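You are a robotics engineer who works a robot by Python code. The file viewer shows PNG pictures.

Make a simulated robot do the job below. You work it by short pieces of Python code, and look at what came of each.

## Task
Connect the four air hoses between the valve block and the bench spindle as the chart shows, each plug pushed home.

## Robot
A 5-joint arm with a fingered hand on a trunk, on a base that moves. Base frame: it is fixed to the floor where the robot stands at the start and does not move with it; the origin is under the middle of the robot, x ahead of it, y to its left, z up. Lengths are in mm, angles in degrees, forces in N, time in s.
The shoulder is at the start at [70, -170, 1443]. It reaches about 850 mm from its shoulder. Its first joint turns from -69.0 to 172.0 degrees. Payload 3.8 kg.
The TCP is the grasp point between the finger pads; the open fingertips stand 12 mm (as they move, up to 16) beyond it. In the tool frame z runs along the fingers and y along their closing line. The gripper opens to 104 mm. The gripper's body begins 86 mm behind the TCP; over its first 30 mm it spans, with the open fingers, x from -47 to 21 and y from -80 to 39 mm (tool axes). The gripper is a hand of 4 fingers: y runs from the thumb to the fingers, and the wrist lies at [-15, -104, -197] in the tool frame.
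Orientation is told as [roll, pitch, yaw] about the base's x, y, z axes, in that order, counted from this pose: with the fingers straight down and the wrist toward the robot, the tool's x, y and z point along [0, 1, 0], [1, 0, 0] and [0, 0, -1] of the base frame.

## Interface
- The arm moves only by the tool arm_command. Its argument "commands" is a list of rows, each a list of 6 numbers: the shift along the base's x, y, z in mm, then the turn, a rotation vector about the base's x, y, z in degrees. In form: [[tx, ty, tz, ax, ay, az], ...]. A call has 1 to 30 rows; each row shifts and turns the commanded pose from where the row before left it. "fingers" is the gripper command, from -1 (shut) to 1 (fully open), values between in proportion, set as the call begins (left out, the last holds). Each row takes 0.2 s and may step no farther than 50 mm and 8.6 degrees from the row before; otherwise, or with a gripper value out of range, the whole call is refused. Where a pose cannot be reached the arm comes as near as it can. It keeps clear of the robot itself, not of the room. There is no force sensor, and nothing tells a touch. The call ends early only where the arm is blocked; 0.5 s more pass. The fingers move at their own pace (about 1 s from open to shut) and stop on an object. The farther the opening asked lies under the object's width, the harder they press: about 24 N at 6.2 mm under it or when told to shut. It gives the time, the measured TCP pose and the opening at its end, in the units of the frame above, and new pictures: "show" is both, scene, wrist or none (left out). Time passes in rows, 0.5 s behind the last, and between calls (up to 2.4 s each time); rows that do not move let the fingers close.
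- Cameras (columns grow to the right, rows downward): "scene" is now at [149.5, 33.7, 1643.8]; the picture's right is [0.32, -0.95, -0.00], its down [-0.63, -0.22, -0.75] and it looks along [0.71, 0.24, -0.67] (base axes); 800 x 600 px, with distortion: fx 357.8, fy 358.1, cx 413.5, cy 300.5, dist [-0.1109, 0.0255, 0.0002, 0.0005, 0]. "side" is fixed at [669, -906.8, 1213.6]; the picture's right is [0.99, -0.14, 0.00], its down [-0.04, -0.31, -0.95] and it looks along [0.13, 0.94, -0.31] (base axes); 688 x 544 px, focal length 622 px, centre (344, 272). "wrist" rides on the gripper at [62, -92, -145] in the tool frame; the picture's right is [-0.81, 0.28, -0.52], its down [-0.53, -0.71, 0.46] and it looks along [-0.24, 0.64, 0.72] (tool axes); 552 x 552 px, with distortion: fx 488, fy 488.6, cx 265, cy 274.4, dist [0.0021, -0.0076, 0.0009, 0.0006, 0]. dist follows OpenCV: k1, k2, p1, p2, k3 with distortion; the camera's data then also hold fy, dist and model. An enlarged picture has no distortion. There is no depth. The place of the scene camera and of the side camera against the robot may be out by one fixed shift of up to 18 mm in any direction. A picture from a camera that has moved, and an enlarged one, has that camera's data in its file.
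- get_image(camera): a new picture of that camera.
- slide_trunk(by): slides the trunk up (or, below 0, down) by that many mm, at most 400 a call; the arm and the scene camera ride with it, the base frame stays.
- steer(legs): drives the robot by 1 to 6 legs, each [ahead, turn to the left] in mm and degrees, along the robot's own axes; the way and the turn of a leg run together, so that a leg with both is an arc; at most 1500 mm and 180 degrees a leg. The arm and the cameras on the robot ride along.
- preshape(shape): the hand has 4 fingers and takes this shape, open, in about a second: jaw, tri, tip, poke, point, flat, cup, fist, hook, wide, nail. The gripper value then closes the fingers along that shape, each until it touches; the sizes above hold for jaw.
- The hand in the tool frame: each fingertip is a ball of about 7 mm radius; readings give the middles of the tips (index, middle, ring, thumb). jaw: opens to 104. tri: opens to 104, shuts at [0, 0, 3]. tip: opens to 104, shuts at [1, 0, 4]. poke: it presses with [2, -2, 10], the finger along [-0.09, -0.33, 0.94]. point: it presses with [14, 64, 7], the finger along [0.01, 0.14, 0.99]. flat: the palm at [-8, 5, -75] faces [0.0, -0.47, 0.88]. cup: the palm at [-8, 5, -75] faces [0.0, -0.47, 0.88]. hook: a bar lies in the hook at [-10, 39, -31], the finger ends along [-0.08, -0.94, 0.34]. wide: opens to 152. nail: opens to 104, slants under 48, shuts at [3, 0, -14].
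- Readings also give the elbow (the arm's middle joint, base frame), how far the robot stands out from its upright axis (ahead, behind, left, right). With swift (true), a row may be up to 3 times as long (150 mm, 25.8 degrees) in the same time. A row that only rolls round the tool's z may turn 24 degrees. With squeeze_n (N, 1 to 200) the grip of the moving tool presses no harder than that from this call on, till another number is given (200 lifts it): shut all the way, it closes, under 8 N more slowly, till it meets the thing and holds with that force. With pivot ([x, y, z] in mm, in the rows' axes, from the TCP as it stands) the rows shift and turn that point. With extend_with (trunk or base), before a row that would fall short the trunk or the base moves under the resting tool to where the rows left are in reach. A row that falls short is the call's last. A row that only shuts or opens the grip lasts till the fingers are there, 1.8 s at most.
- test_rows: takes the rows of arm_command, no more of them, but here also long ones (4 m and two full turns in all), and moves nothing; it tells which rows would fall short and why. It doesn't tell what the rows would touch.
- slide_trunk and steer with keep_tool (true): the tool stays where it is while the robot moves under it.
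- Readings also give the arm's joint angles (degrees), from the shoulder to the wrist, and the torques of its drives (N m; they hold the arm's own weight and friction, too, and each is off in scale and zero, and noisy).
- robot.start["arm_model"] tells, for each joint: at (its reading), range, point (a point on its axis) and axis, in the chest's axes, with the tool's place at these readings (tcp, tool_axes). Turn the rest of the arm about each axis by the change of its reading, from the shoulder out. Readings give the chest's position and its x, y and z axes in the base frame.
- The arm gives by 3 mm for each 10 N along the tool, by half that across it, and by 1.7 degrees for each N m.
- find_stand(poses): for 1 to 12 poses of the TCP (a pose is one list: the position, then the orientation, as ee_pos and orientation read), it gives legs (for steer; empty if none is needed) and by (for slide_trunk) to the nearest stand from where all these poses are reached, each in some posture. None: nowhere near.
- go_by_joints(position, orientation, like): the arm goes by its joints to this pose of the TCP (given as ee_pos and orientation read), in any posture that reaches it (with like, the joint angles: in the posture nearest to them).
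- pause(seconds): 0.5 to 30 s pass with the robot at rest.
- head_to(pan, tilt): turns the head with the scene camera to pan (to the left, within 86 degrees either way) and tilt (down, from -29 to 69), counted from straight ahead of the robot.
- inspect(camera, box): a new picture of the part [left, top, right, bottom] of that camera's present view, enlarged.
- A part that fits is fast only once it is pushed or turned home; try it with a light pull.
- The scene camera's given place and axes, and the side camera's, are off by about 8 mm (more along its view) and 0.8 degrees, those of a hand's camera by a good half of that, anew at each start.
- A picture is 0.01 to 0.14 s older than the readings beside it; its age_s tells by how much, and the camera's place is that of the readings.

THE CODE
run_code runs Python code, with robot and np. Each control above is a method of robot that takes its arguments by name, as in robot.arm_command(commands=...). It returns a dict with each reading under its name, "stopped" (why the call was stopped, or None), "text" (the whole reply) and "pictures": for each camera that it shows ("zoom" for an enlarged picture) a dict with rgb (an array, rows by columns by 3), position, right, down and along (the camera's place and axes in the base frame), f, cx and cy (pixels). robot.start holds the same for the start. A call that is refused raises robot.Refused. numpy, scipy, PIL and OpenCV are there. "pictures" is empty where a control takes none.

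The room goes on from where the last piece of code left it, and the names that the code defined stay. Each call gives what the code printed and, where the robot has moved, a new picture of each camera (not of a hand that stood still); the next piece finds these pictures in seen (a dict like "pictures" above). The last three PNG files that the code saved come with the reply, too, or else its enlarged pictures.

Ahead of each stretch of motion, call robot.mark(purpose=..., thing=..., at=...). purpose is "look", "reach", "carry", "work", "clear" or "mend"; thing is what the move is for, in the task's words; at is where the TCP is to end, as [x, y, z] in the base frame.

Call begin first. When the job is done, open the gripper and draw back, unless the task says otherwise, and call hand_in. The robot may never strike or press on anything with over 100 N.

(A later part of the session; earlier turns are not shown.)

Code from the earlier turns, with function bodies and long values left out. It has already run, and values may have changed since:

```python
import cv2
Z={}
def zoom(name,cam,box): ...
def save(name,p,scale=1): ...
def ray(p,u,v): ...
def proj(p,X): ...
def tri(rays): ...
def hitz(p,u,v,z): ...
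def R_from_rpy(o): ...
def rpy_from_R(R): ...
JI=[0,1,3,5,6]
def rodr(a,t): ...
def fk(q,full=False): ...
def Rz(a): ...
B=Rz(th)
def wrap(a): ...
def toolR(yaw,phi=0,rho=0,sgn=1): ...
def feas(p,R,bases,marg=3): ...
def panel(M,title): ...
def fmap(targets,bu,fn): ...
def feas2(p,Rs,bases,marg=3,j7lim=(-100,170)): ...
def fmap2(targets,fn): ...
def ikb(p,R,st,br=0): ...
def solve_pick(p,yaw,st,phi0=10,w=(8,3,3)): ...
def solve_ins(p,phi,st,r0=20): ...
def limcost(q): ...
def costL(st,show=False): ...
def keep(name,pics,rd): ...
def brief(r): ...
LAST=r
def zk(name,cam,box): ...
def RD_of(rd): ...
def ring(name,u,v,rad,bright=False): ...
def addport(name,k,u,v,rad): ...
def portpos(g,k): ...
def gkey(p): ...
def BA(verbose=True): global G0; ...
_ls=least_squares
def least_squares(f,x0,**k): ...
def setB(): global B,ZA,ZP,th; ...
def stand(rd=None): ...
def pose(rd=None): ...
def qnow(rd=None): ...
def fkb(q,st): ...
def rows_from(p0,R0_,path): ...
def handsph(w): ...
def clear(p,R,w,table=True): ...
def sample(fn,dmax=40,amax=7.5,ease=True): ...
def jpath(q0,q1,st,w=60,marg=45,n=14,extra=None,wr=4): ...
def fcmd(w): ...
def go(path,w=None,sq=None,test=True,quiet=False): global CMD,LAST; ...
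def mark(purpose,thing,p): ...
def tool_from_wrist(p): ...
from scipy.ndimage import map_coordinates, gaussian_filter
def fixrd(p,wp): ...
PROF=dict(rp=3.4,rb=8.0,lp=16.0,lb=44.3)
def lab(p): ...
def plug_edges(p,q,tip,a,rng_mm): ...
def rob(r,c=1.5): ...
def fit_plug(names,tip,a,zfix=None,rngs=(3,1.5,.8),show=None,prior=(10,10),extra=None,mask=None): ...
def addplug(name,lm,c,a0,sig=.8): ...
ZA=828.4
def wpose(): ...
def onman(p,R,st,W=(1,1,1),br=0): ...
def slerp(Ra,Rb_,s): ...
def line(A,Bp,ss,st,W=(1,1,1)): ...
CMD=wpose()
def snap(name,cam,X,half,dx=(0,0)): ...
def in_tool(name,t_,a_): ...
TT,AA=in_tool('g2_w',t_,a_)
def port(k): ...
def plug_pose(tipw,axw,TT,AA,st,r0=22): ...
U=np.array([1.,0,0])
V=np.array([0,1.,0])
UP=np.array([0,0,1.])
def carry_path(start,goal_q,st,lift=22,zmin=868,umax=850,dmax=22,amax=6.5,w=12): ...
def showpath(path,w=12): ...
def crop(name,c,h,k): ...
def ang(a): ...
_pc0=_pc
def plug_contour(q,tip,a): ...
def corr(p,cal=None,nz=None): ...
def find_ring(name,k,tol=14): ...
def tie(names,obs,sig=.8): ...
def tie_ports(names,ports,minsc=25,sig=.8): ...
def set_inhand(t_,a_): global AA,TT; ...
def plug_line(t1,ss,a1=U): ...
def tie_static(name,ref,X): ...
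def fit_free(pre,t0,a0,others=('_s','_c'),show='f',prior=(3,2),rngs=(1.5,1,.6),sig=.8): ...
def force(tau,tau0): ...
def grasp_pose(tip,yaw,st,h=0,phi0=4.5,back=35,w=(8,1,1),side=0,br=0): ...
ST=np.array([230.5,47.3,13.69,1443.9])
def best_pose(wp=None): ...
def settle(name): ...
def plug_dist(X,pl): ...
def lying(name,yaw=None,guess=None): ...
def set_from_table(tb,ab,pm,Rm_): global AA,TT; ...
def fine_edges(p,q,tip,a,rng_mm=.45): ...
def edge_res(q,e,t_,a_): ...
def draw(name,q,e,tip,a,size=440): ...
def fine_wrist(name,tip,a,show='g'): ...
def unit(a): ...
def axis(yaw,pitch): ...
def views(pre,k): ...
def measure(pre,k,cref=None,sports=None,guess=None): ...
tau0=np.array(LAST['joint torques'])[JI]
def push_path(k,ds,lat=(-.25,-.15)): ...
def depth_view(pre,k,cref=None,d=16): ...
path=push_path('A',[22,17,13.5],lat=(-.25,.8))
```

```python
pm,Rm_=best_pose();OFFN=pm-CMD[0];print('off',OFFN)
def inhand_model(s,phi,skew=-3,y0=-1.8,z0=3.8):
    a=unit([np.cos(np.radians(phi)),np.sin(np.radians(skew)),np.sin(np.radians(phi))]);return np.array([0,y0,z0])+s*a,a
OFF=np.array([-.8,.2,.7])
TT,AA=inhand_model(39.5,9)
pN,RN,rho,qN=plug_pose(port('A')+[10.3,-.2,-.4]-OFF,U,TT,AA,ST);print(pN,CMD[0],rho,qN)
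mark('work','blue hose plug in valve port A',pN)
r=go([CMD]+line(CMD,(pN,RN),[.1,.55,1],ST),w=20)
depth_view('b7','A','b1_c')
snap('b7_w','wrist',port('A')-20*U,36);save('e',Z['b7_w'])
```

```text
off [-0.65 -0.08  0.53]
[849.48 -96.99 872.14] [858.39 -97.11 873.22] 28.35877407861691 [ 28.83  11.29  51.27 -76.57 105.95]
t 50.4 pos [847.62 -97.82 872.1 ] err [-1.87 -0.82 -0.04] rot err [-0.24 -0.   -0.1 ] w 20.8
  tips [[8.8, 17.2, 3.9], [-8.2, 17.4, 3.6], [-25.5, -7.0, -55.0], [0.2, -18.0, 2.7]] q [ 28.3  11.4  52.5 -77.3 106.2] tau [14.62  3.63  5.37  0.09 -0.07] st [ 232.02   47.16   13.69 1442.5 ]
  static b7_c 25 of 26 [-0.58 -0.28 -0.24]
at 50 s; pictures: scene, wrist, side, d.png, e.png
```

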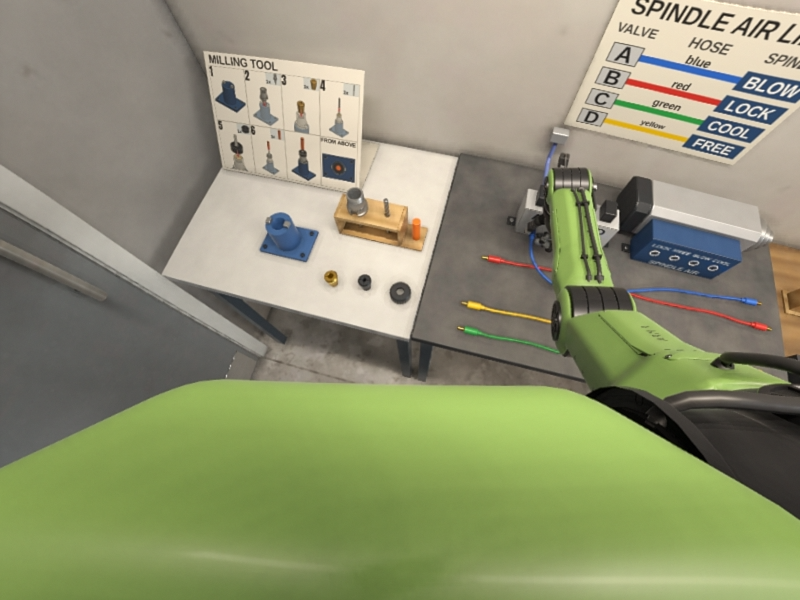

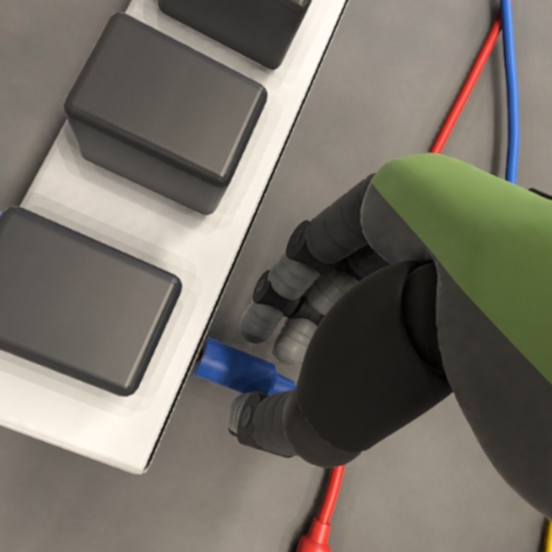

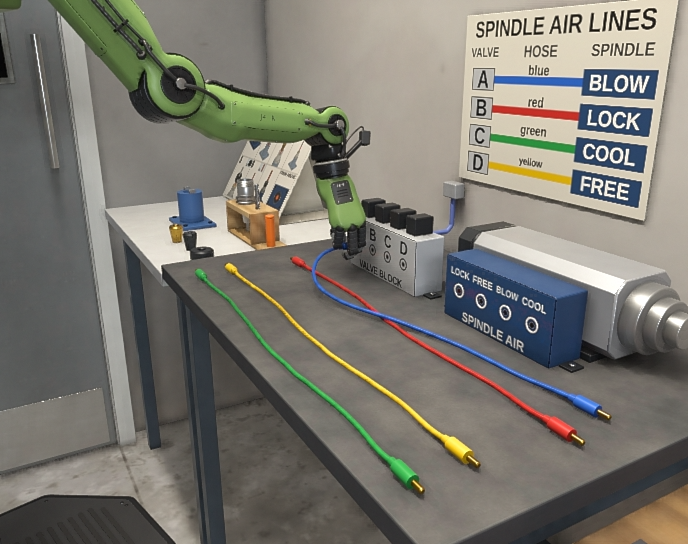

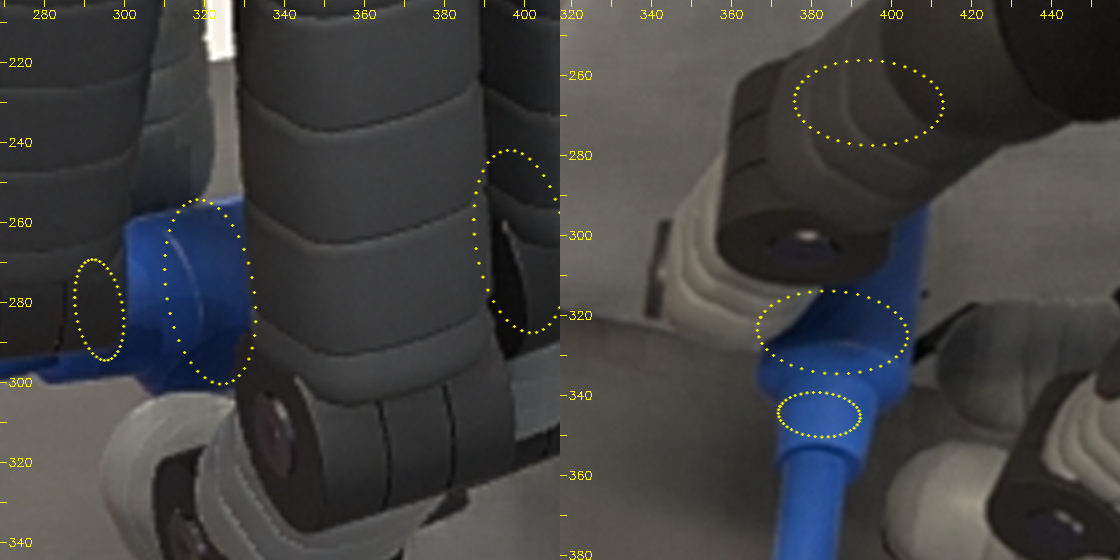

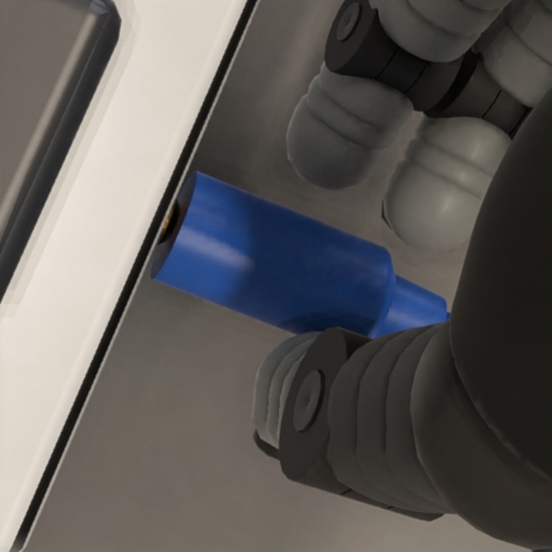

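```python
pm,Rm_=settle('b7_w');Z['b7_w']['dpos0']=Z['b7_w']['dpos'].copy()
t_,a_=fit_free('b7',B@(port('A')+[10.8,0,0]),B@U,prior=(3,3),rngs=(2,1.2,.8,.6),sig=.6);print(B.T@t_-port('A'),ang(B.T@a_))
q=corr(Z['b7_w']);print(proj(q,[B@(port('A')+[0,dv,50]) for dv in(-15,0,15,34)]))
tt,aa=Rm_.T@(B.T@t_-pm-B.T@(Z['b7_w']['dpos']-Z['b7_w']['dpos0'])),Rm_.T@B.T@a_;print('in hand',tt,aa,'at x=0',tt-aa*tt[0]/aa[0],tt[0]/aa[0])
snap('b7_w6','wrist',port('A')-5*U,10);save('e',Z['b7_w6'])
```

```text
n [37, 13, 22] wrist shift [0.03 0.31 0.08] sd [0.56 0.26 0.43 0.17 0.55]
[ 9.68 -0.02  0.99] [1.07 1.95]
[[238.48  81.17]
 [175.5  227.12]
 [109.59 379.85]
 [ 21.58 583.82]]
in hand [39.2  -6.13  8.8 ] [ 0.99 -0.09  0.14] at x=0 [ 0.   -2.71  3.39] 39.71882573052503
at 50 s; pictures: f.png, e.png
```

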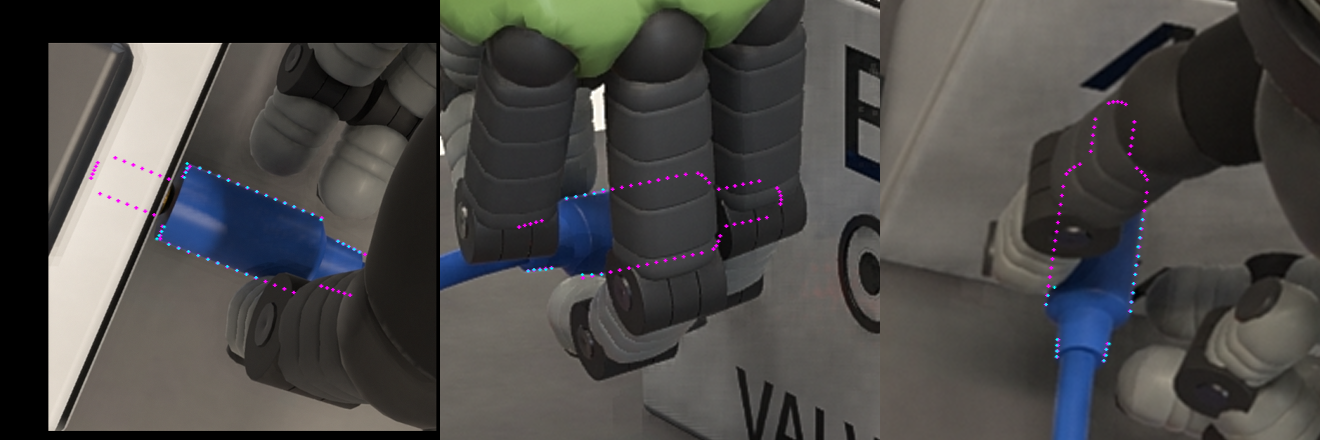

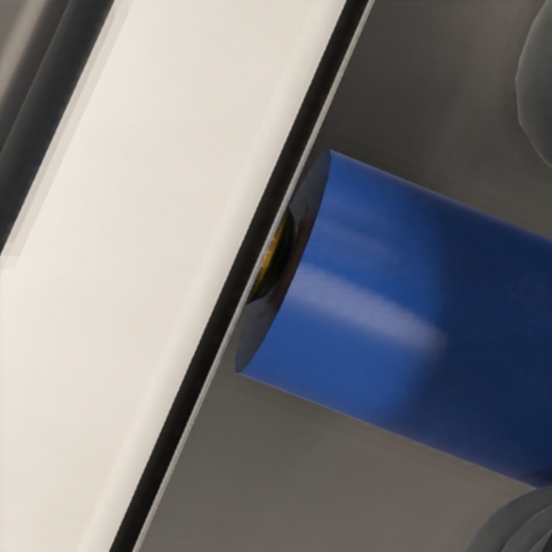

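```python
set_inhand(B@(port('A')+[10,0,.2]),B@axis(.4,.5))
tau0=np.array(LAST['joint torques'])[JI]
def push2(k,pts):
    out=[];r0=25
    for d,lv,lz in pts:
        p,R,r0,q=plug_pose(port(k)+[d,lv,lz],U,TT,AA,ST,r0);out.append((p,R))
    print('rho',round(r0,1),'q',q);return out
path=[CMD]*3+push2('A',[(12,0,.2),(15,0,.6),(18,0,1.1),(20,0,1.4)])
mark('work','blue hose plug into valve port A',CMD[0]+6*U)
r=go(path,sq=20,w=0);print('force',force(np.array(LAST['joint torques'])[JI],tau0))
depth_view('b8','A','b1_c')
```

```text
in hand [37.97 -4.78  8.85] [ 0.99 -0.06  0.15]
rho 28.6 q [ 31.87  11.28  46.45 -75.24 105.75]
t 52.7 pos [850.8  -98.21 872.6 ] err [-8.67 -1.48 -1.07] rot err [-0.31  0.37 -0.23] w 7.6
  tips [[6.7, 7.5, 2.8], [-9.3, 6.8, 4.8], [-24.6, -5.5, -65.0], [-2.1, -14.3, 2.3]] q [ 30.6  11.3  48.5 -76.6 106.1] tau [21.95  3.82  9.26  3.29  0.35] st [ 228.44   46.52   13.67 1442.6 ]
force [14.73  1.81 -2.06]
  static b8_c 18 of 22 [-0.5  -0.03 -0.19]
at 53 s; pictures: scene, wrist, side, d.png
```

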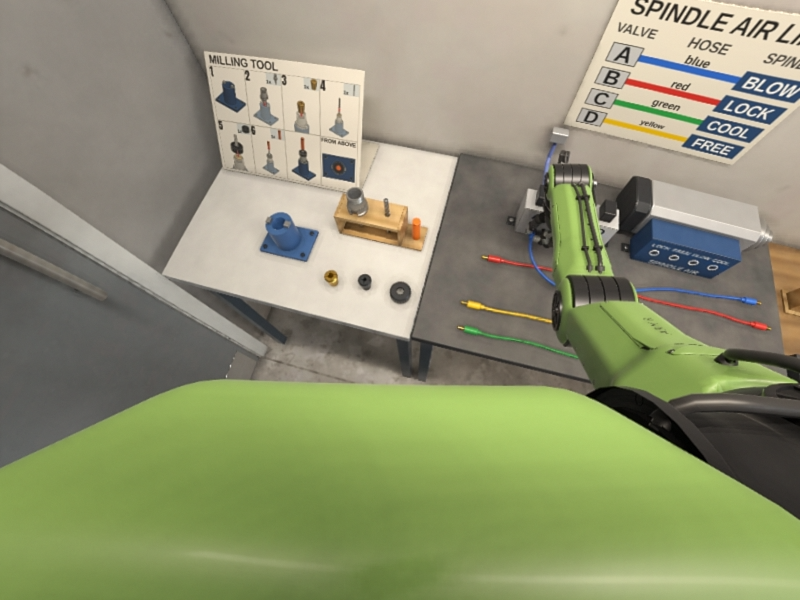

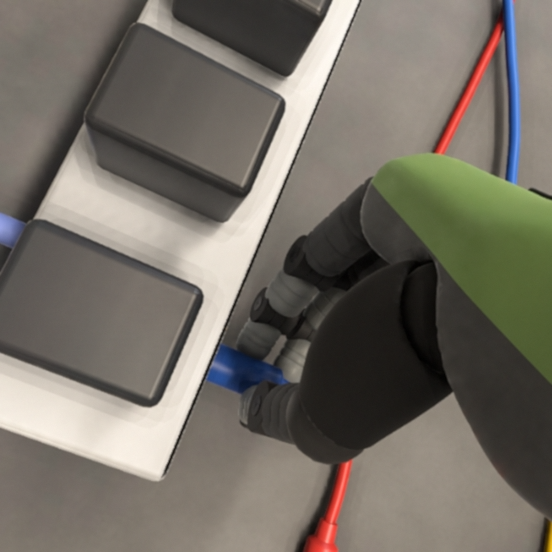

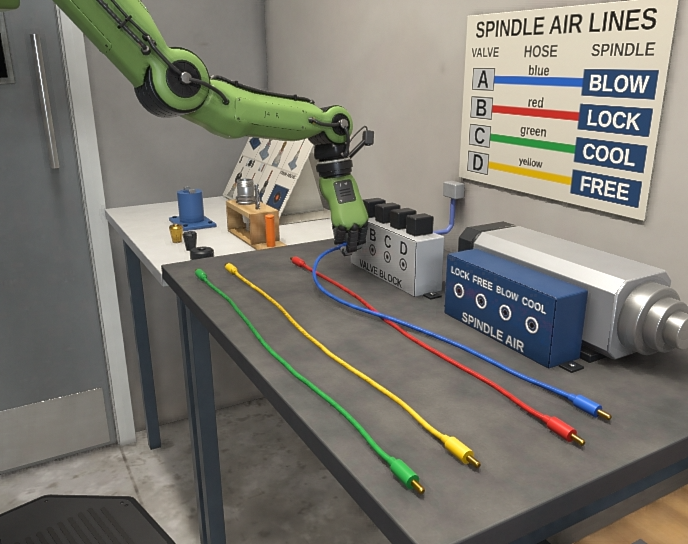

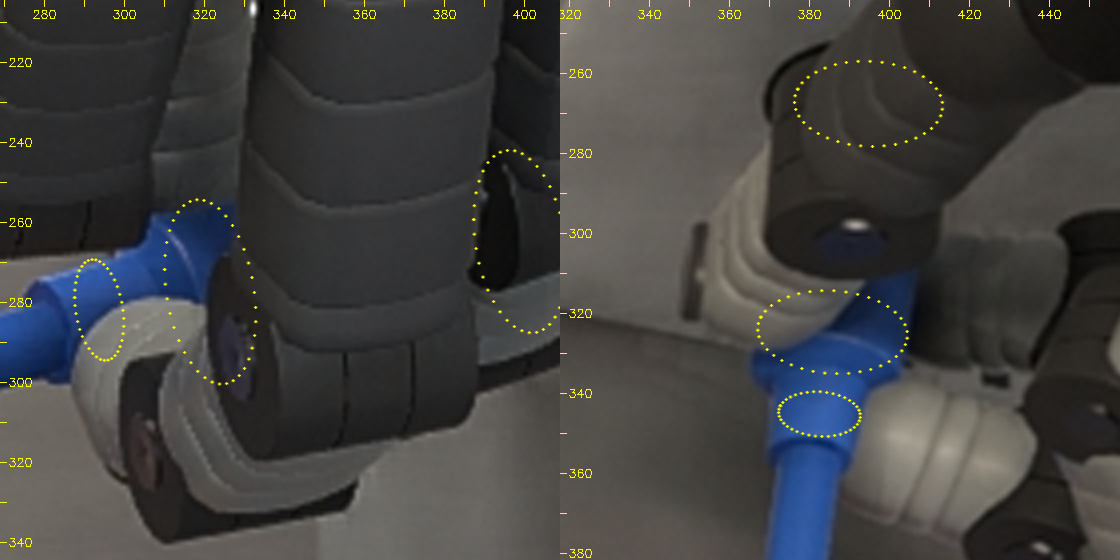

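```python
path=push2('A',[(23,0,2.0),(26,0,2.6)])
mark('work','blue hose plug into valve port A',B.T@np.array(LAST['ee_pos'])+6*U)
r=go(path,sq=24,w=0);print('force',force(np.array(LAST['joint torques'])[JI],tau0))
depth_view('b9','A','b1_c')
```

```text
rho 28.7 q [ 33.49  11.31  43.83 -74.2  105.47]
t 53.6 pos [853.83 -99.51 873.  ] err [-11.64  -2.78  -1.86] rot err [-0.22  0.71 -0.23] w 5.0
  tips [[6.5, 6.7, 2.2], [-6.9, 7.2, 3.8], [-25.4, -4.0, -65.4], [-1.5, -14.5, 2.4]] q [ 32.1  11.4  45.9 -75.8 105.8] tau [24.48  3.   10.01  3.79  0.35] st [ 227.25   46.78   13.67 1442.  ]
force [17.11  3.38 -0.77]
  static b9_c 17 of 22 [-0.41  0.07 -0.15]
at 54 s; pictures: scene, wrist, side, d.png
```

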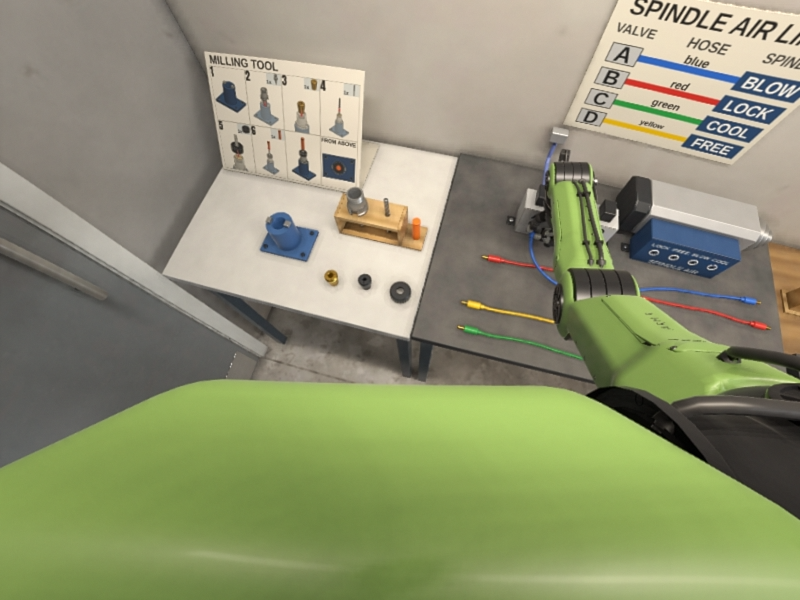

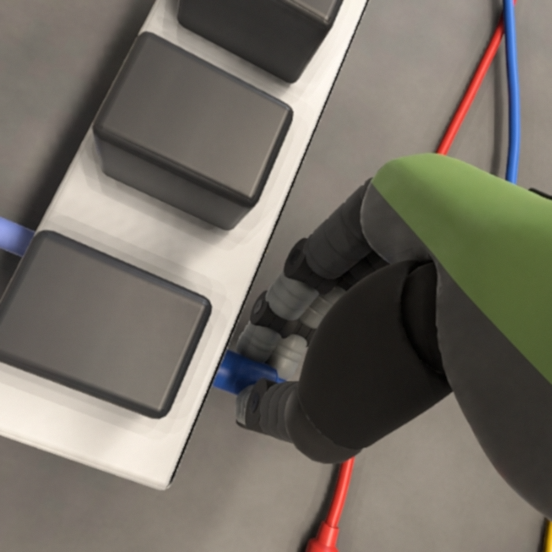

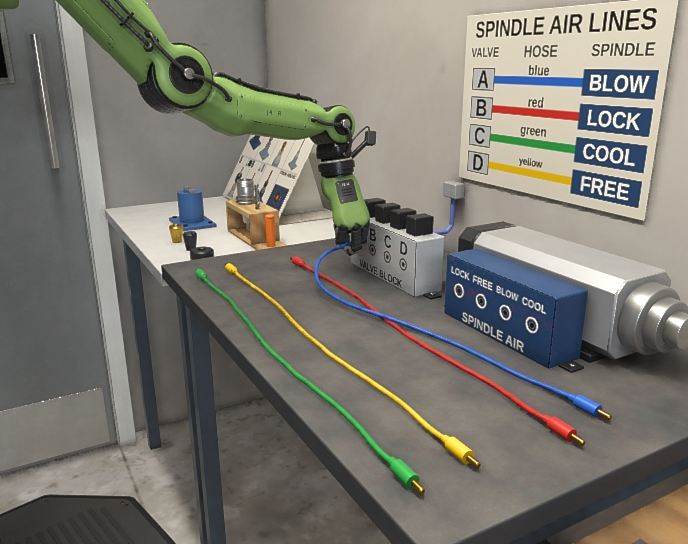

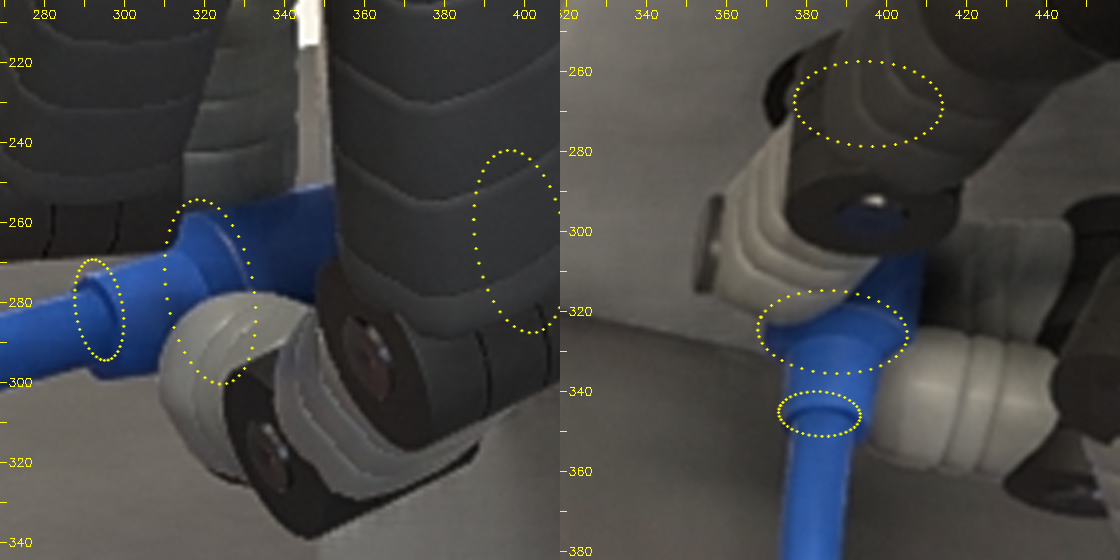

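```python
def rear_edges(p,q,tip,a,rng_mm):
    _,e1,e2=_pc0(q,tip,a);pts=[(PROF['lr1'],PROF['rr1']*np.sin(t),PROF['rr1']*np.cos(t),1,0,0) for t in np.linspace(-1.0,1.0,11)]
    P=np.array(pts);X=tip-P[:,:1]*a+P[:,1:2]*e1+P[:,2:3]*e2;uv=proj(q,X);L=lab(p);out=[]
    for i,(x,u) in enumerate(zip(X,uv)):
        tg=np.cross(a,P[i,1]*e1+P[i,2]*e2)/4;tt=proj(q,x+.05*tg)[0]-u;n=np.array([tt[1],-tt[0]])/np.linalg.norm(tt)
        if n@(proj(q,x+a)[0]-u)<0: n=-n
        sc_=q['f']/((x-q['position'])@q['along']);r_=rng_mm*sc_;ts=np.arange(-r_-1,r_+1,.25);pp=u+ts[:,None]*n
        v=np.stack([map_coordinates(L[...,k],[pp[:,1],pp[:,0]],order=1,mode='nearest') for k in range(3)],1)
        g=gaussian_filter(np.gradient(v[:,0]),1.5)*4;g[np.hypot(v[:,1],v[:,2]-3)<18]=0;j=int(np.argmax(g))
        if 1<j<len(ts)-2 and g[j]>.4: out.append((P[i],n,pp[j],sc_))
    return out
def fit_rear(pre,k,d0,names=('_s','_c'),show='f'):
    """plug seated in port k: depth and tilt about the port's mouth"""
    X=port(k);ns=[pre+o for o in names];qs=[corr(Z[n]) for n in ns];x=np.array([d0,0,0.])
    def mk(x):
        a=axis(x[1],x[2]);return B@(X+5*U+(x[0]-5)*a),B@a
    for rg in(2,1.2,.8,.6):
        t_,a_=mk(x);E=[[e for e in plug_edges(Z[n],q,t_,a_,rg) if e[0][0]>17]+rear_edges(Z[n],q,t_,a_,rg) for n,q in zip(ns,qs)]
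        s=_ls(lambda y:np.r_[np.concatenate([rob(edge_res(q,e,*mk(y-1))/(.3*rg)) for q,e in zip(qs,E) if e]),(y[1:]-1)/3],x+1);x=s.x-1
    if show: save(show,np.hstack([draw(n,q,e,*mk(x),400) for n,q,e in zip(ns,qs,E) if e]))
    print(pre,'depth, yaw, pitch',x,'n',[(len(e),sum(k_[0][3]==1 for k_ in e)) for e in E]);return x
for pre,d0 in(('b4',10.3),('b5',11),('b6',10.3),('b8',10.5),('b9',15.3)): fit_rear(pre,'A',d0)
```

```text
b4 depth, yaw, pitch [10.09  1.47  2.11] n [(33, np.int64(11)), (34, np.int64(11))]
b5 depth, yaw, pitch [10.55  2.43  2.09] n [(32, np.int64(10)), (33, np.int64(11))]
b6 depth, yaw, pitch [10.43 -0.36 -0.91] n [(31, np.int64(11)), (34, np.int64(11))]
b8 depth, yaw, pitch [11.33  0.    1.22] n [(20, np.int64(10)), (26, np.int64(11))]
b9 depth, yaw, pitch [15.16  1.32  1.13] n [(25, np.int64(10)), (25, np.int64(11))]
at 54 s; pictures: f.png
```

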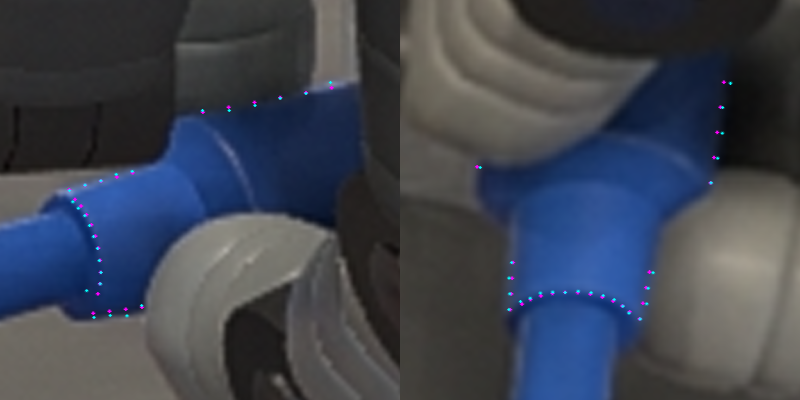

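```python
path=push2('A',[(27,1.2,3.5),(28.5,1.8,4.1)])
mark('work','blue hose plug into valve port A',B.T@np.array(LAST['ee_pos'])+1*U)
r=go(path);print('force',force(np.array(LAST['joint torques'])[JI],tau0))
depth_view('b10','A','b1_c');fit_rear('b10','A',15.5);
```

```text
rho 28.9 q [ 34.13  11.21  43.05 -74.02 105.43]
t 54.2 pos [854.7  -99.21 872.3 ] err [-13.27  -4.27  -4.05] rot err [-0.43  1.16 -0.39] w 5.0
  tips [[6.5, 6.7, 2.2], [-6.1, 8.1, 4.2], [-25.4, -4.0, -65.4], [-1.5, -14.0, 2.3]] q [ 32.7  11.3  44.9 -75.9 105.8] tau [26.76  1.11 11.65  4.77  0.51] st [ 227.05   46.54   13.67 1442.  ]
force [20.94  6.46 -1.  ]
  static b10_c 20 of 21 [-0.38 -0.05 -0.15]
b10 depth, yaw, pitch [16.27  0.84  0.64] n [(25, np.int64(10)), (26, np.int64(11))]
at 54 s; pictures: scene, wrist, side, d.png, f.png
```

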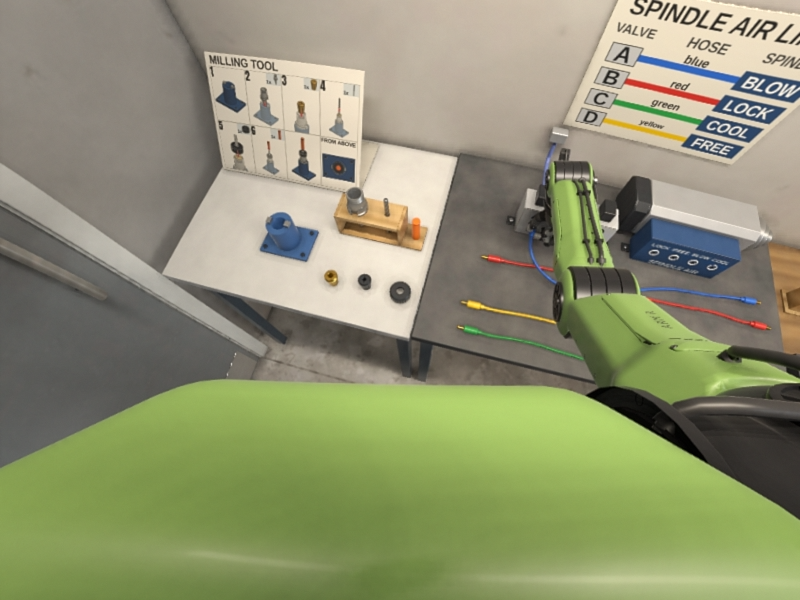

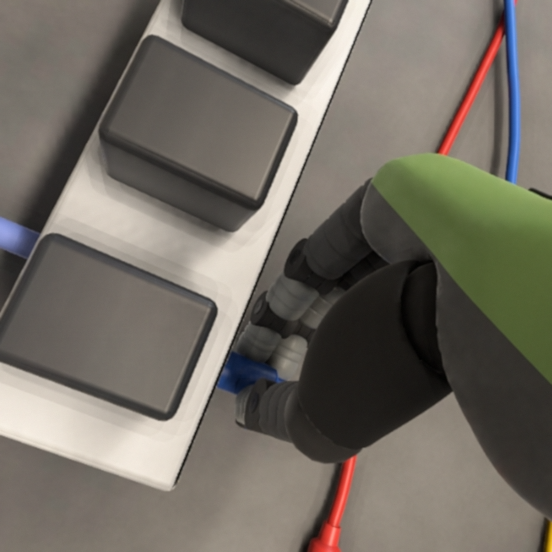

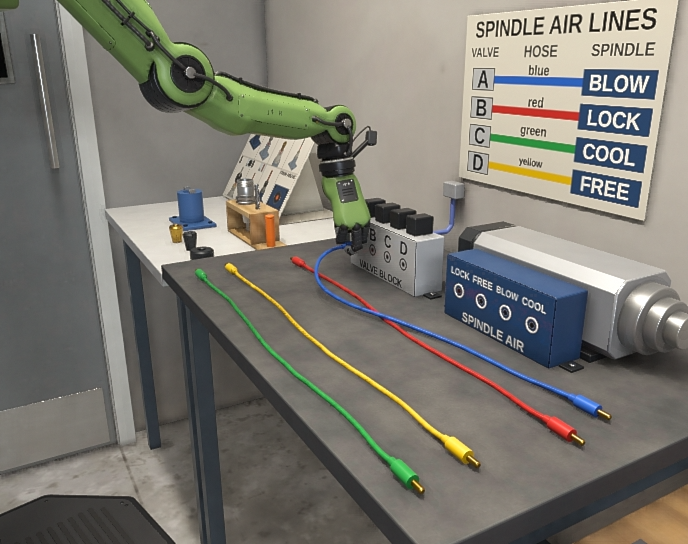

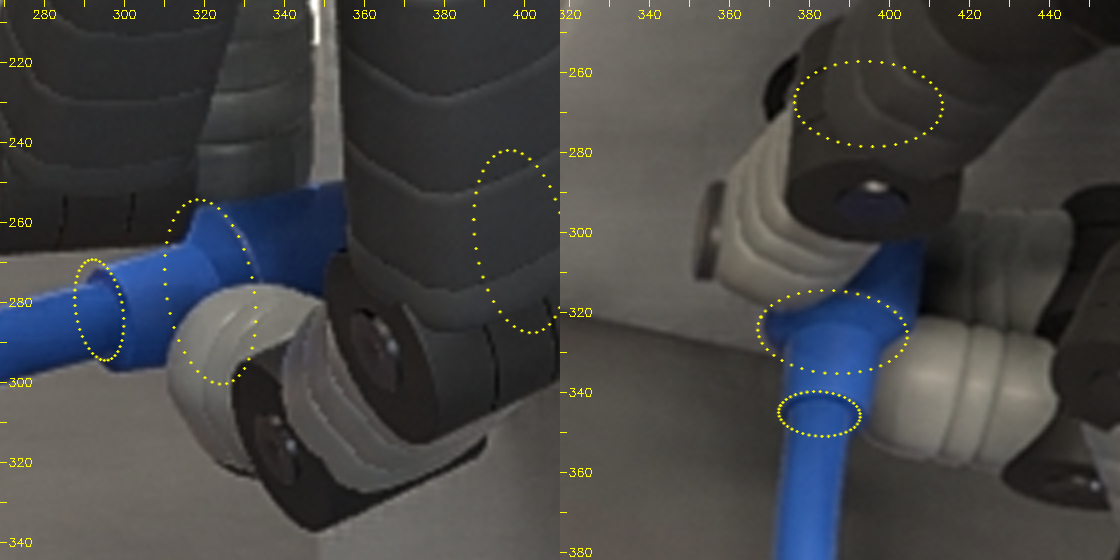

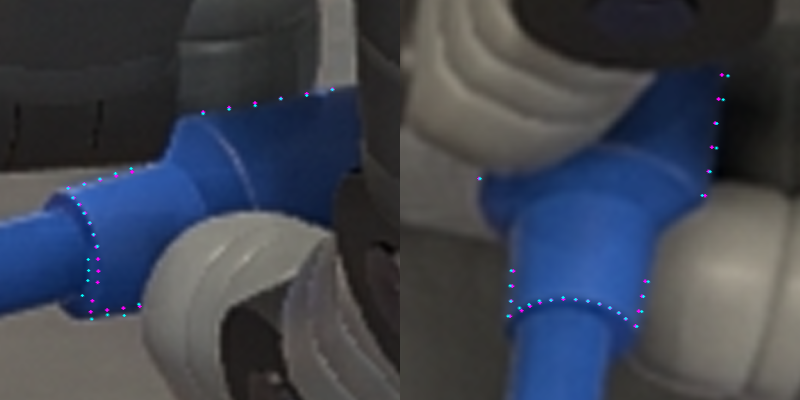

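```python
path=push2('A',[(24,.8,2.5),(19,0,.8),(15,-.3,-.1),(12.5,-.4,-.4)])
mark('work','light pull on blue plug in valve port A',path[-1][0]+3*U)
r=go(path,sq=14,w=0);print('force',force(np.array(LAST['joint torques'])[JI],tau0))
depth_view('b11','A','b1_c');fit_rear('b11','A',16);
```

```text
rho 28.4 q [ 29.97  11.27  49.35 -76.31 106.07]
t 55.4 pos [853.68 -98.8  873.4 ] err [ 1.71 -1.68  1.52] rot err [-0.1  -0.42 -0.35] w 5.3
  tips [[9.1, 7.1, 4.1], [-10.7, 6.1, 4.1], [-25.4, -4.0, -65.4], [-1.2, -14.6, 2.6]] q [ 29.8  11.5  50.4 -76.7 106.5] tau [11.59  1.29  3.6  -0.94 -0.25] st [ 231.23   45.96   13.72 1441.3 ]
force [-4.62  2.19 -1.72]
  static b11_c 20 of 22 [-0.43 -0.04 -0.16]
b11 depth, yaw, pitch [16.19 -1.24  0.01] n [(14, np.int64(7)), (26, np.int64(11))]
at 55 s; pictures: scene, wrist, side, d.png, f.png
```

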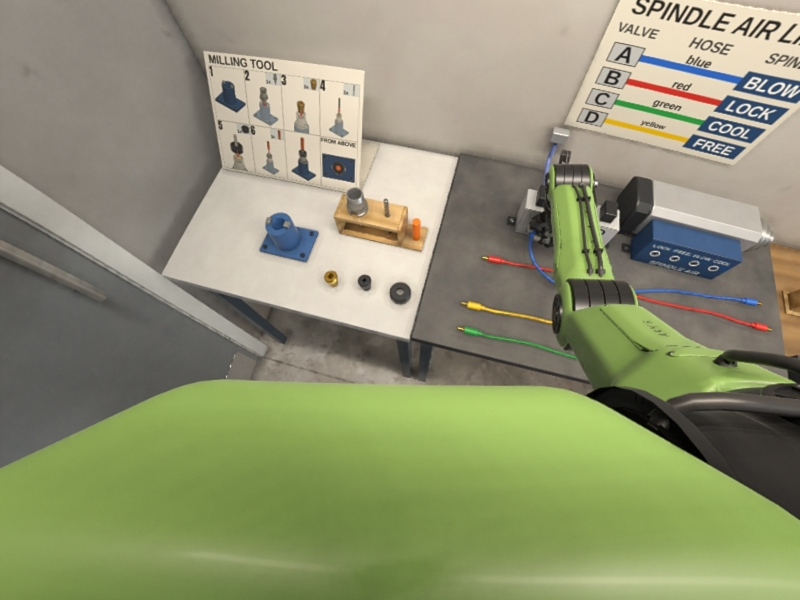

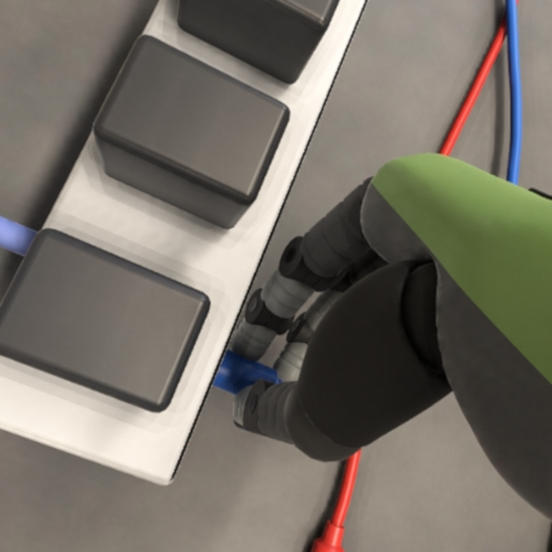

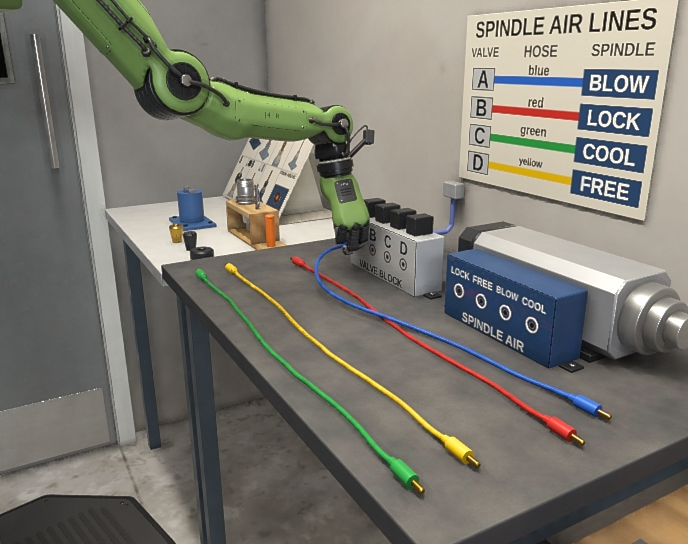

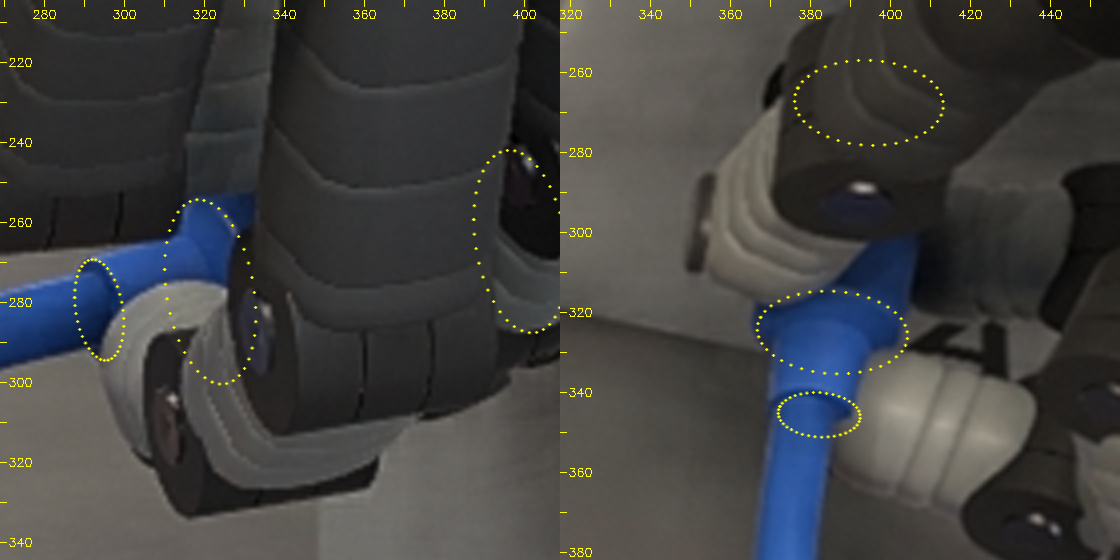

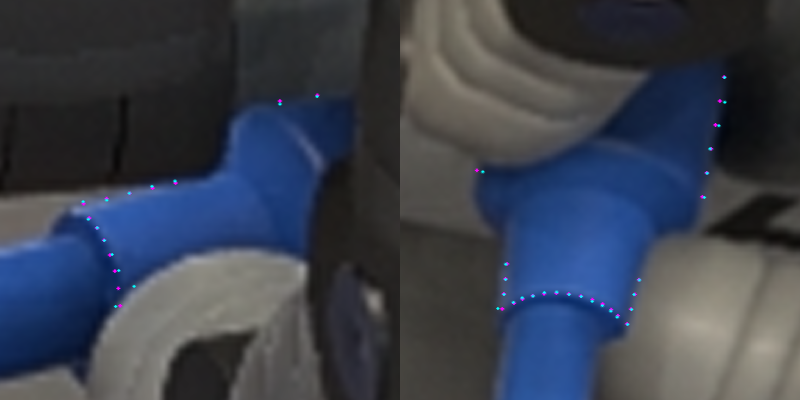

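```python
SCD=B@np.array([-.43,-.05,-.17])
def find_plugs(name,guesses):
    Z[name]['dpos']=SCD;out={}
    for c,(t,yw) in guesses.items():
        t_,a_,inf=fit_plug([name],B@np.array([t[0],t[1],ZA]),B@axis(yw,0),zfix=ZA,prior=(8,12),rngs=(6,4,3,1.5,.8),show=None);out[c]=(B.T@t_,B.T@a_);print(c,B.T@t_,ang(B.T@a_),inf)
    return out
snap('c0_c','scene',[690,-20,ZA],150)
LP=find_plugs('c0_c',dict(red=((781,10),90),yellow=((655,34),90),green=((594.7,29.6),90)))
for c in LP:
    for phi0 in(4.5,6.5):
        pg,Rg,x,q_=grasp_pose(LP[c][0],ang(LP[c][1])[0],ST,phi0=phi0,back=39.3,w=(8,.3,.3));print(c,pg,x,q_)
for k in 'BCD':
    for phi in (3,6):
        tt,aa=inhand_model(39.3,phi,-5);print(k,phi,[np.r_[plug_pose(port(k)+[d,0,3],U,tt,aa,ST)[2:]] for d in(29,)])
```

```text
red [782.33   8.11 828.4 ] [93.06 -0.  ] {'n': [67], 'med': 0.1, 'pin': 0.1, 'body': 0.07, 'rim': 0.16, 'tip': -0.29}
yellow [655.04  33.73 828.4 ] [90.48 -0.  ] {'n': [67], 'med': 0.07, 'pin': 0.12, 'body': -0.07, 'rim': -0.01, 'tip': -0.0}
green [594.93  29.17 828.4 ] [89.54 -0.  ] {'n': [67], 'med': 0.05, 'pin': 0.13, 'body': 0.02, 'rim': 0.0, 'tip': 0.0}
red [784.43 -31.43 832.79] [-3.11  4.49 -0.  ] [  6.66   5.43  72.16 -41.96  16.41]
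red [784.41 -31.56 833.09] [-5.88  6.49 -0.  ] [  6.34   5.62  72.35 -41.59  19.93]
yellow [655.4   -5.86 832.8 ] [6.92 4.51 0.  ] [-13.55   0.29  93.47 -42.7    7.96]
yellow [655.4   -6.   833.09] [4.08 6.51 0.  ] [-13.82   0.53  93.5  -42.21  11.61]
green [594.66 -10.43 832.8 ] [9.03 4.52 0.  ] [-23.16  -1.08 100.29 -39.91   5.87]
green [594.65 -10.56 833.09] [6.2  6.51 0.  ] [-23.41  -0.8  100.26 -39.37   9.57]
B 3 [array([ 26.14,  41.91,  15.01,  27.54, -71.71,  99.25])]
B 6 [array([ 25.71,  37.41,  14.97,  35.86, -73.35, 101.96])]
C 3 [array([ 24.  ,  44.14,  18.7 ,  21.15, -67.53,  96.2 ])]
C 6 [array([ 22.98,  38.17,  18.6 ,  32.37, -70.74,  99.47])]
Traceback (most recent call last):
  File "code74", line 15, in <module>
    tt,aa=inhand_model(39.3,phi,-5);print(k,phi,[np.r_[plug_pose(port(k)+[d,0,3],U,tt,aa,ST)[2:]] for d in(29,)])
                                                       ~~~~~~~~~^^^^^^^^^^^^^^^^^^^^^^^^^^^^
  File "code33", line 14, in plug_pose
    assert abs(res)<.05,res
           ^^^^^^^^^^^^
AssertionError: nan
at 55 s; pictures: 332_zoom.png
```

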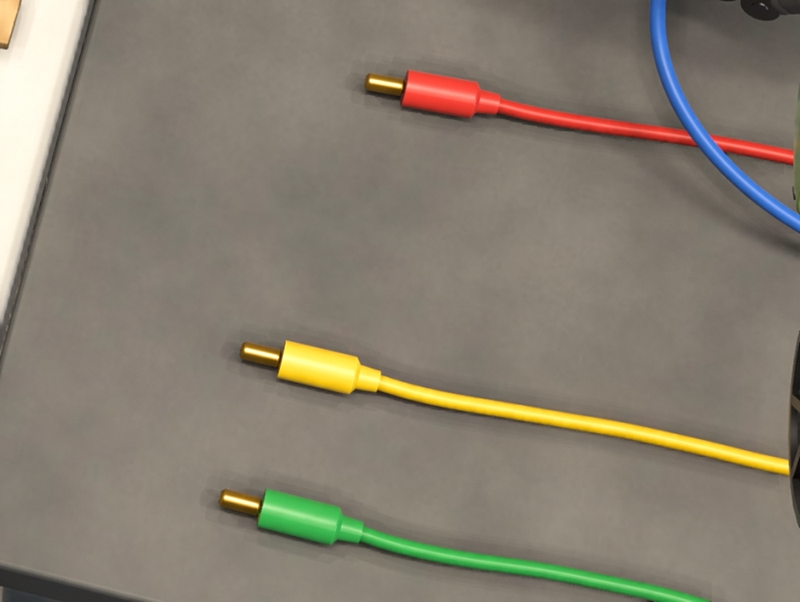

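```python
CAPS=[]
def add_plugged(k,hose=True):
    X=port(k);CAPS.append((X,X-29*U,7.4));CAPS.append((X-29*U,X-60*U-2*UP,4.5))
    if hose: CAPS.append((X-60*U-2*UP,X-110*U-14*UP,5));CAPS.append((X-110*U-14*UP,X-160*U-38*UP,6))
_clear=clear
def clear(p,R,w,table=True):
    d=_clear(p,R,w,table);H=handsph(w);X=p+H[:,:3]@R.T
    for A,Bq,r_ in CAPS:
        e=Bq-A;t=np.clip((X-A)@e/(e@e),0,1);d=min(d,(np.linalg.norm(X-A-t[:,None]*e,axis=1)-H[:,3]-r_).min())
    return d
add_plugged('A')
def leave_path(goal,w,zover=905,marg=20,dmax=26,amax=7.5):
    """from a seated plug: up off it, then on to the goal pose"""
    p1=CMD[0]+np.array([-7,-2,24]);A=(p1,onman(p1,CMD[1],ST));qa=ikb(*A,ST)[0];qg=ikb(*goal,ST)[0]
    Qf=jpath(qa,qg,ST,w=w,marg=marg,extra=lambda s,p,R,q:[max(0,min(A[0][2],goal[0][2]+(1-s)*140)-p[2])/2])
    path=[CMD]+line(CMD,A,[.1,.5,1],ST)+sample(lambda s:fkb(Qf(s),ST),dmax=dmax,amax=amax);path[-1]=goal
    print(len(path),'clear',[round(clear(p,R,w)) for p,R in path],'z',[round(p[2]) for p,R in path]);return path
OFFP=np.array([-1.3,.3,.6])
def hover(c,h=22,phi0=5,w=(8,.3,.3)):
    pg,Rg,x,q_=grasp_pose(LP[c][0],ang(LP[c][1])[0],ST,phi0=phi0,back=39.3,w=w,h=h);print(c,pg,x,q_);return (pg-OFFP,onman(pg-OFFP,Rg,ST))
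H=hover('red');path=leave_path(H,28)
mark('reach','red hose, left plug',H[0]-22*UP)
r=go(path,w=29)
snap('c1_w','wrist',LP['red'][0]-22*LP['red'][1],42);snap('c1_s','side',port('A')-20*U,40);snap('c1_c','scene',port('A')-20*U,40)
tb,ab,pm,Rm_=lying('c1_w',guess=LP['red']);save('e',Z['c1_s'])
```

```text
red [784.42 -31.46 854.87] [-4.11  4.99 -0.  ] [  5.53   5.75  78.06 -46.72  17.76]
19 clear [3, 4, 7, 12, 14, 18, 20, 21, 22, 22, 22, 20, 20, 20, 20, 23, 26, 25, 21] z [872, 874, 884, 896, 901, 910, 916, 919, 920, 919, 915, 909, 902, 894, 886, 877, 868, 859, 854]
t 60.1 pos [784.44 -33.38 854.3 ] err [-1.28 -1.62  0.03] rot err [ 0.23 -0.29 -0.12] w 30.3
  tips [[9.5, 20.6, 4.1], [-8.2, 22.1, 3.8], [-24.9, -6.9, -56.0], [-0.1, -21.4, 2.8]] q [  5.4   5.9  78.5 -46.8  18. ] tau [ 9.37  1.69  6.23  0.76 -0.03] st [ 229.68   47.22   13.69 1442.7 ]
plug [779.39   8.74 828.4 ] [93.72  0.  ] {'n': [59], 'med': 0.06, 'pin': 0.06, 'body': 0.02, 'rim': 0.25, 'tip': 0.03}
hand [784.07 -32.6  854.54] off [-1.65 -0.84  0.28] | in hand: skew -4.9 at x=0 [ 0.   -2.32 26.24] s 39.0
at 60 s; pictures: scene, wrist, side, f.png, e.png
```

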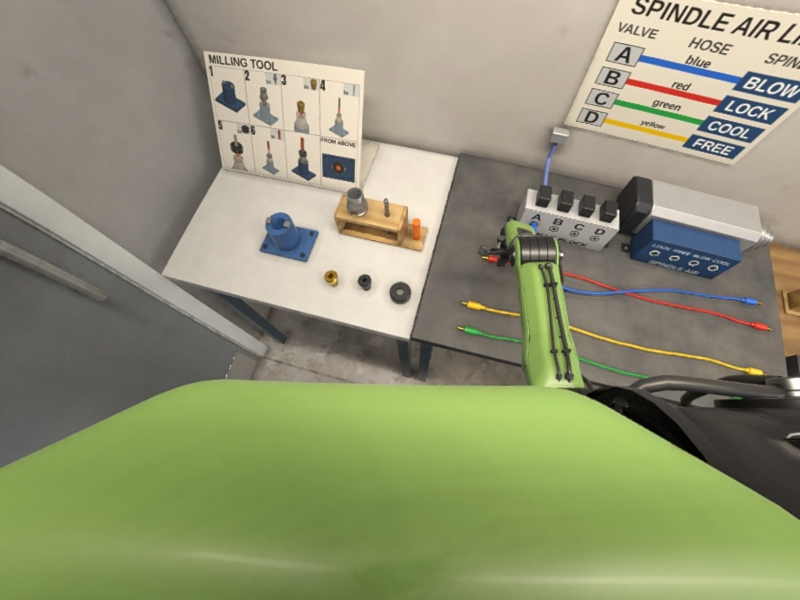

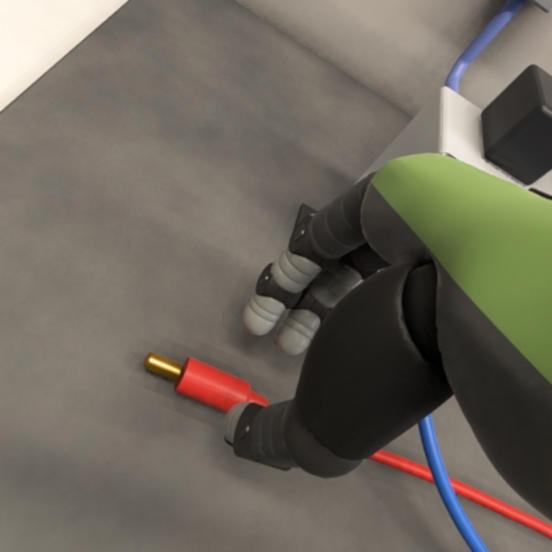

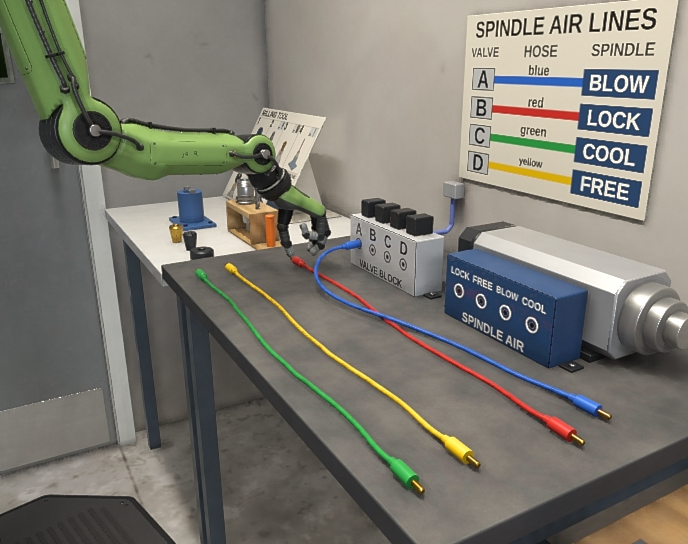

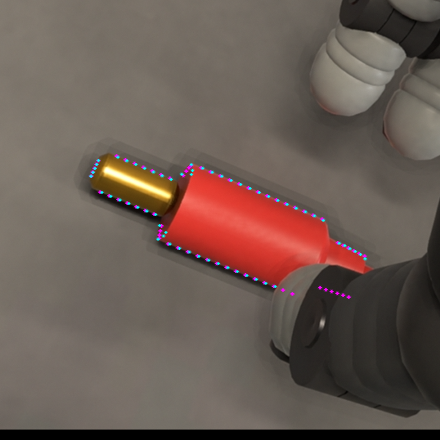

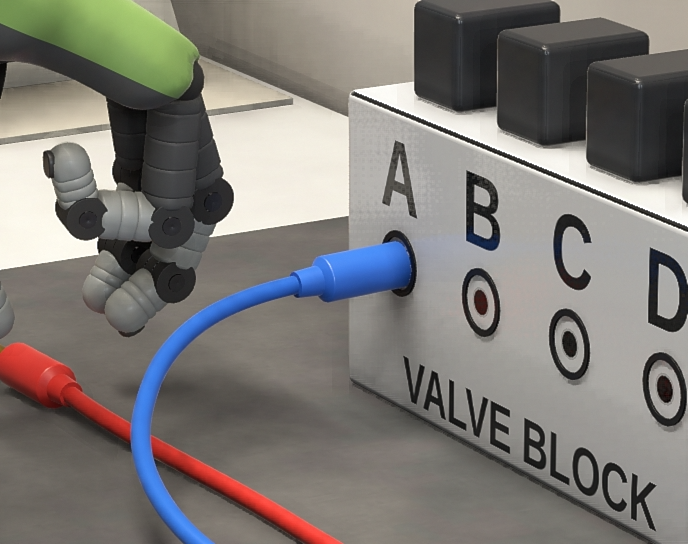

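```python
def pick(c,tb,ab,pm,name,phi0=5,back=39.0,side=1.0,press=3.2,w=(8,.3,.3),thing=None):
    off=pm-CMD[0];off[2]=np.clip(off[2],0,1)
    pg,Rg,x,q_=grasp_pose(tb,ang(ab)[0],ST,phi0=phi0,back=back,w=w,side=side);print('grasp',pg,x)
    p1=pg-off;G=(p1,onman(p1,Rg,ST));p2=p1-press*UP
    mark('reach',thing or c+' hose plug',pg)
    go(line(CMD,G,[.35,.8,1],ST),quiet=True)
    go([(p2,onman(p2,Rg,ST))]*4,w=0,sq=12)
    snap(name,'wrist',CMD[0]+CMD[1]@np.array([16,0,6]),38)
    pm,Rm_=best_pose();t0=pm+Rm_@np.array([back,-3,8])
    return lying(name,guess=(t0,unit(Rm_[:,0]*[1,1,0])))
tb2=(tb*[.5,.7,1]+LP['red'][0]*[.5,.3,0])
tb,ab,pm,Rm_=pick('red',tb2,ab,pm,'c2_w',thing='red hose, left plug')
```

```text
grasp [784.39 -30.63 832.87] [-4.36  4.99 -0.  ]
t 62.5 pos [786.67 -31.25 831.9 ] err [ 0.64 -1.46  2.51] rot err [ 0.16 -0.51 -0.1 ] w 9.4
  tips [[9.2, 10.2, 3.4], [-8.8, 9.8, 3.6], [-24.9, -6.9, -56.0], [0.1, -16.5, 3.1]] q [  6.7   5.4  72.  -41.3  17.3] tau [ 6.88  1.62  4.43  0.14 -0.07] st [ 229.6    47.57   13.7  1442.7 ]
plug [780.13   8.7  828.4 ] [93.74  0.01] {'n': [54], 'med': 0.07, 'pin': 0.06, 'body': 0.03, 'rim': -0.01, 'tip': 0.22}
hand [786.33 -30.76 831.64] off [ 0.3  -0.97  2.25] | in hand: skew -4.4 at x=0 [ 0.   -3.68  3.22] s 39.2
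at 62 s; pictures: scene, wrist, side, f.png
```

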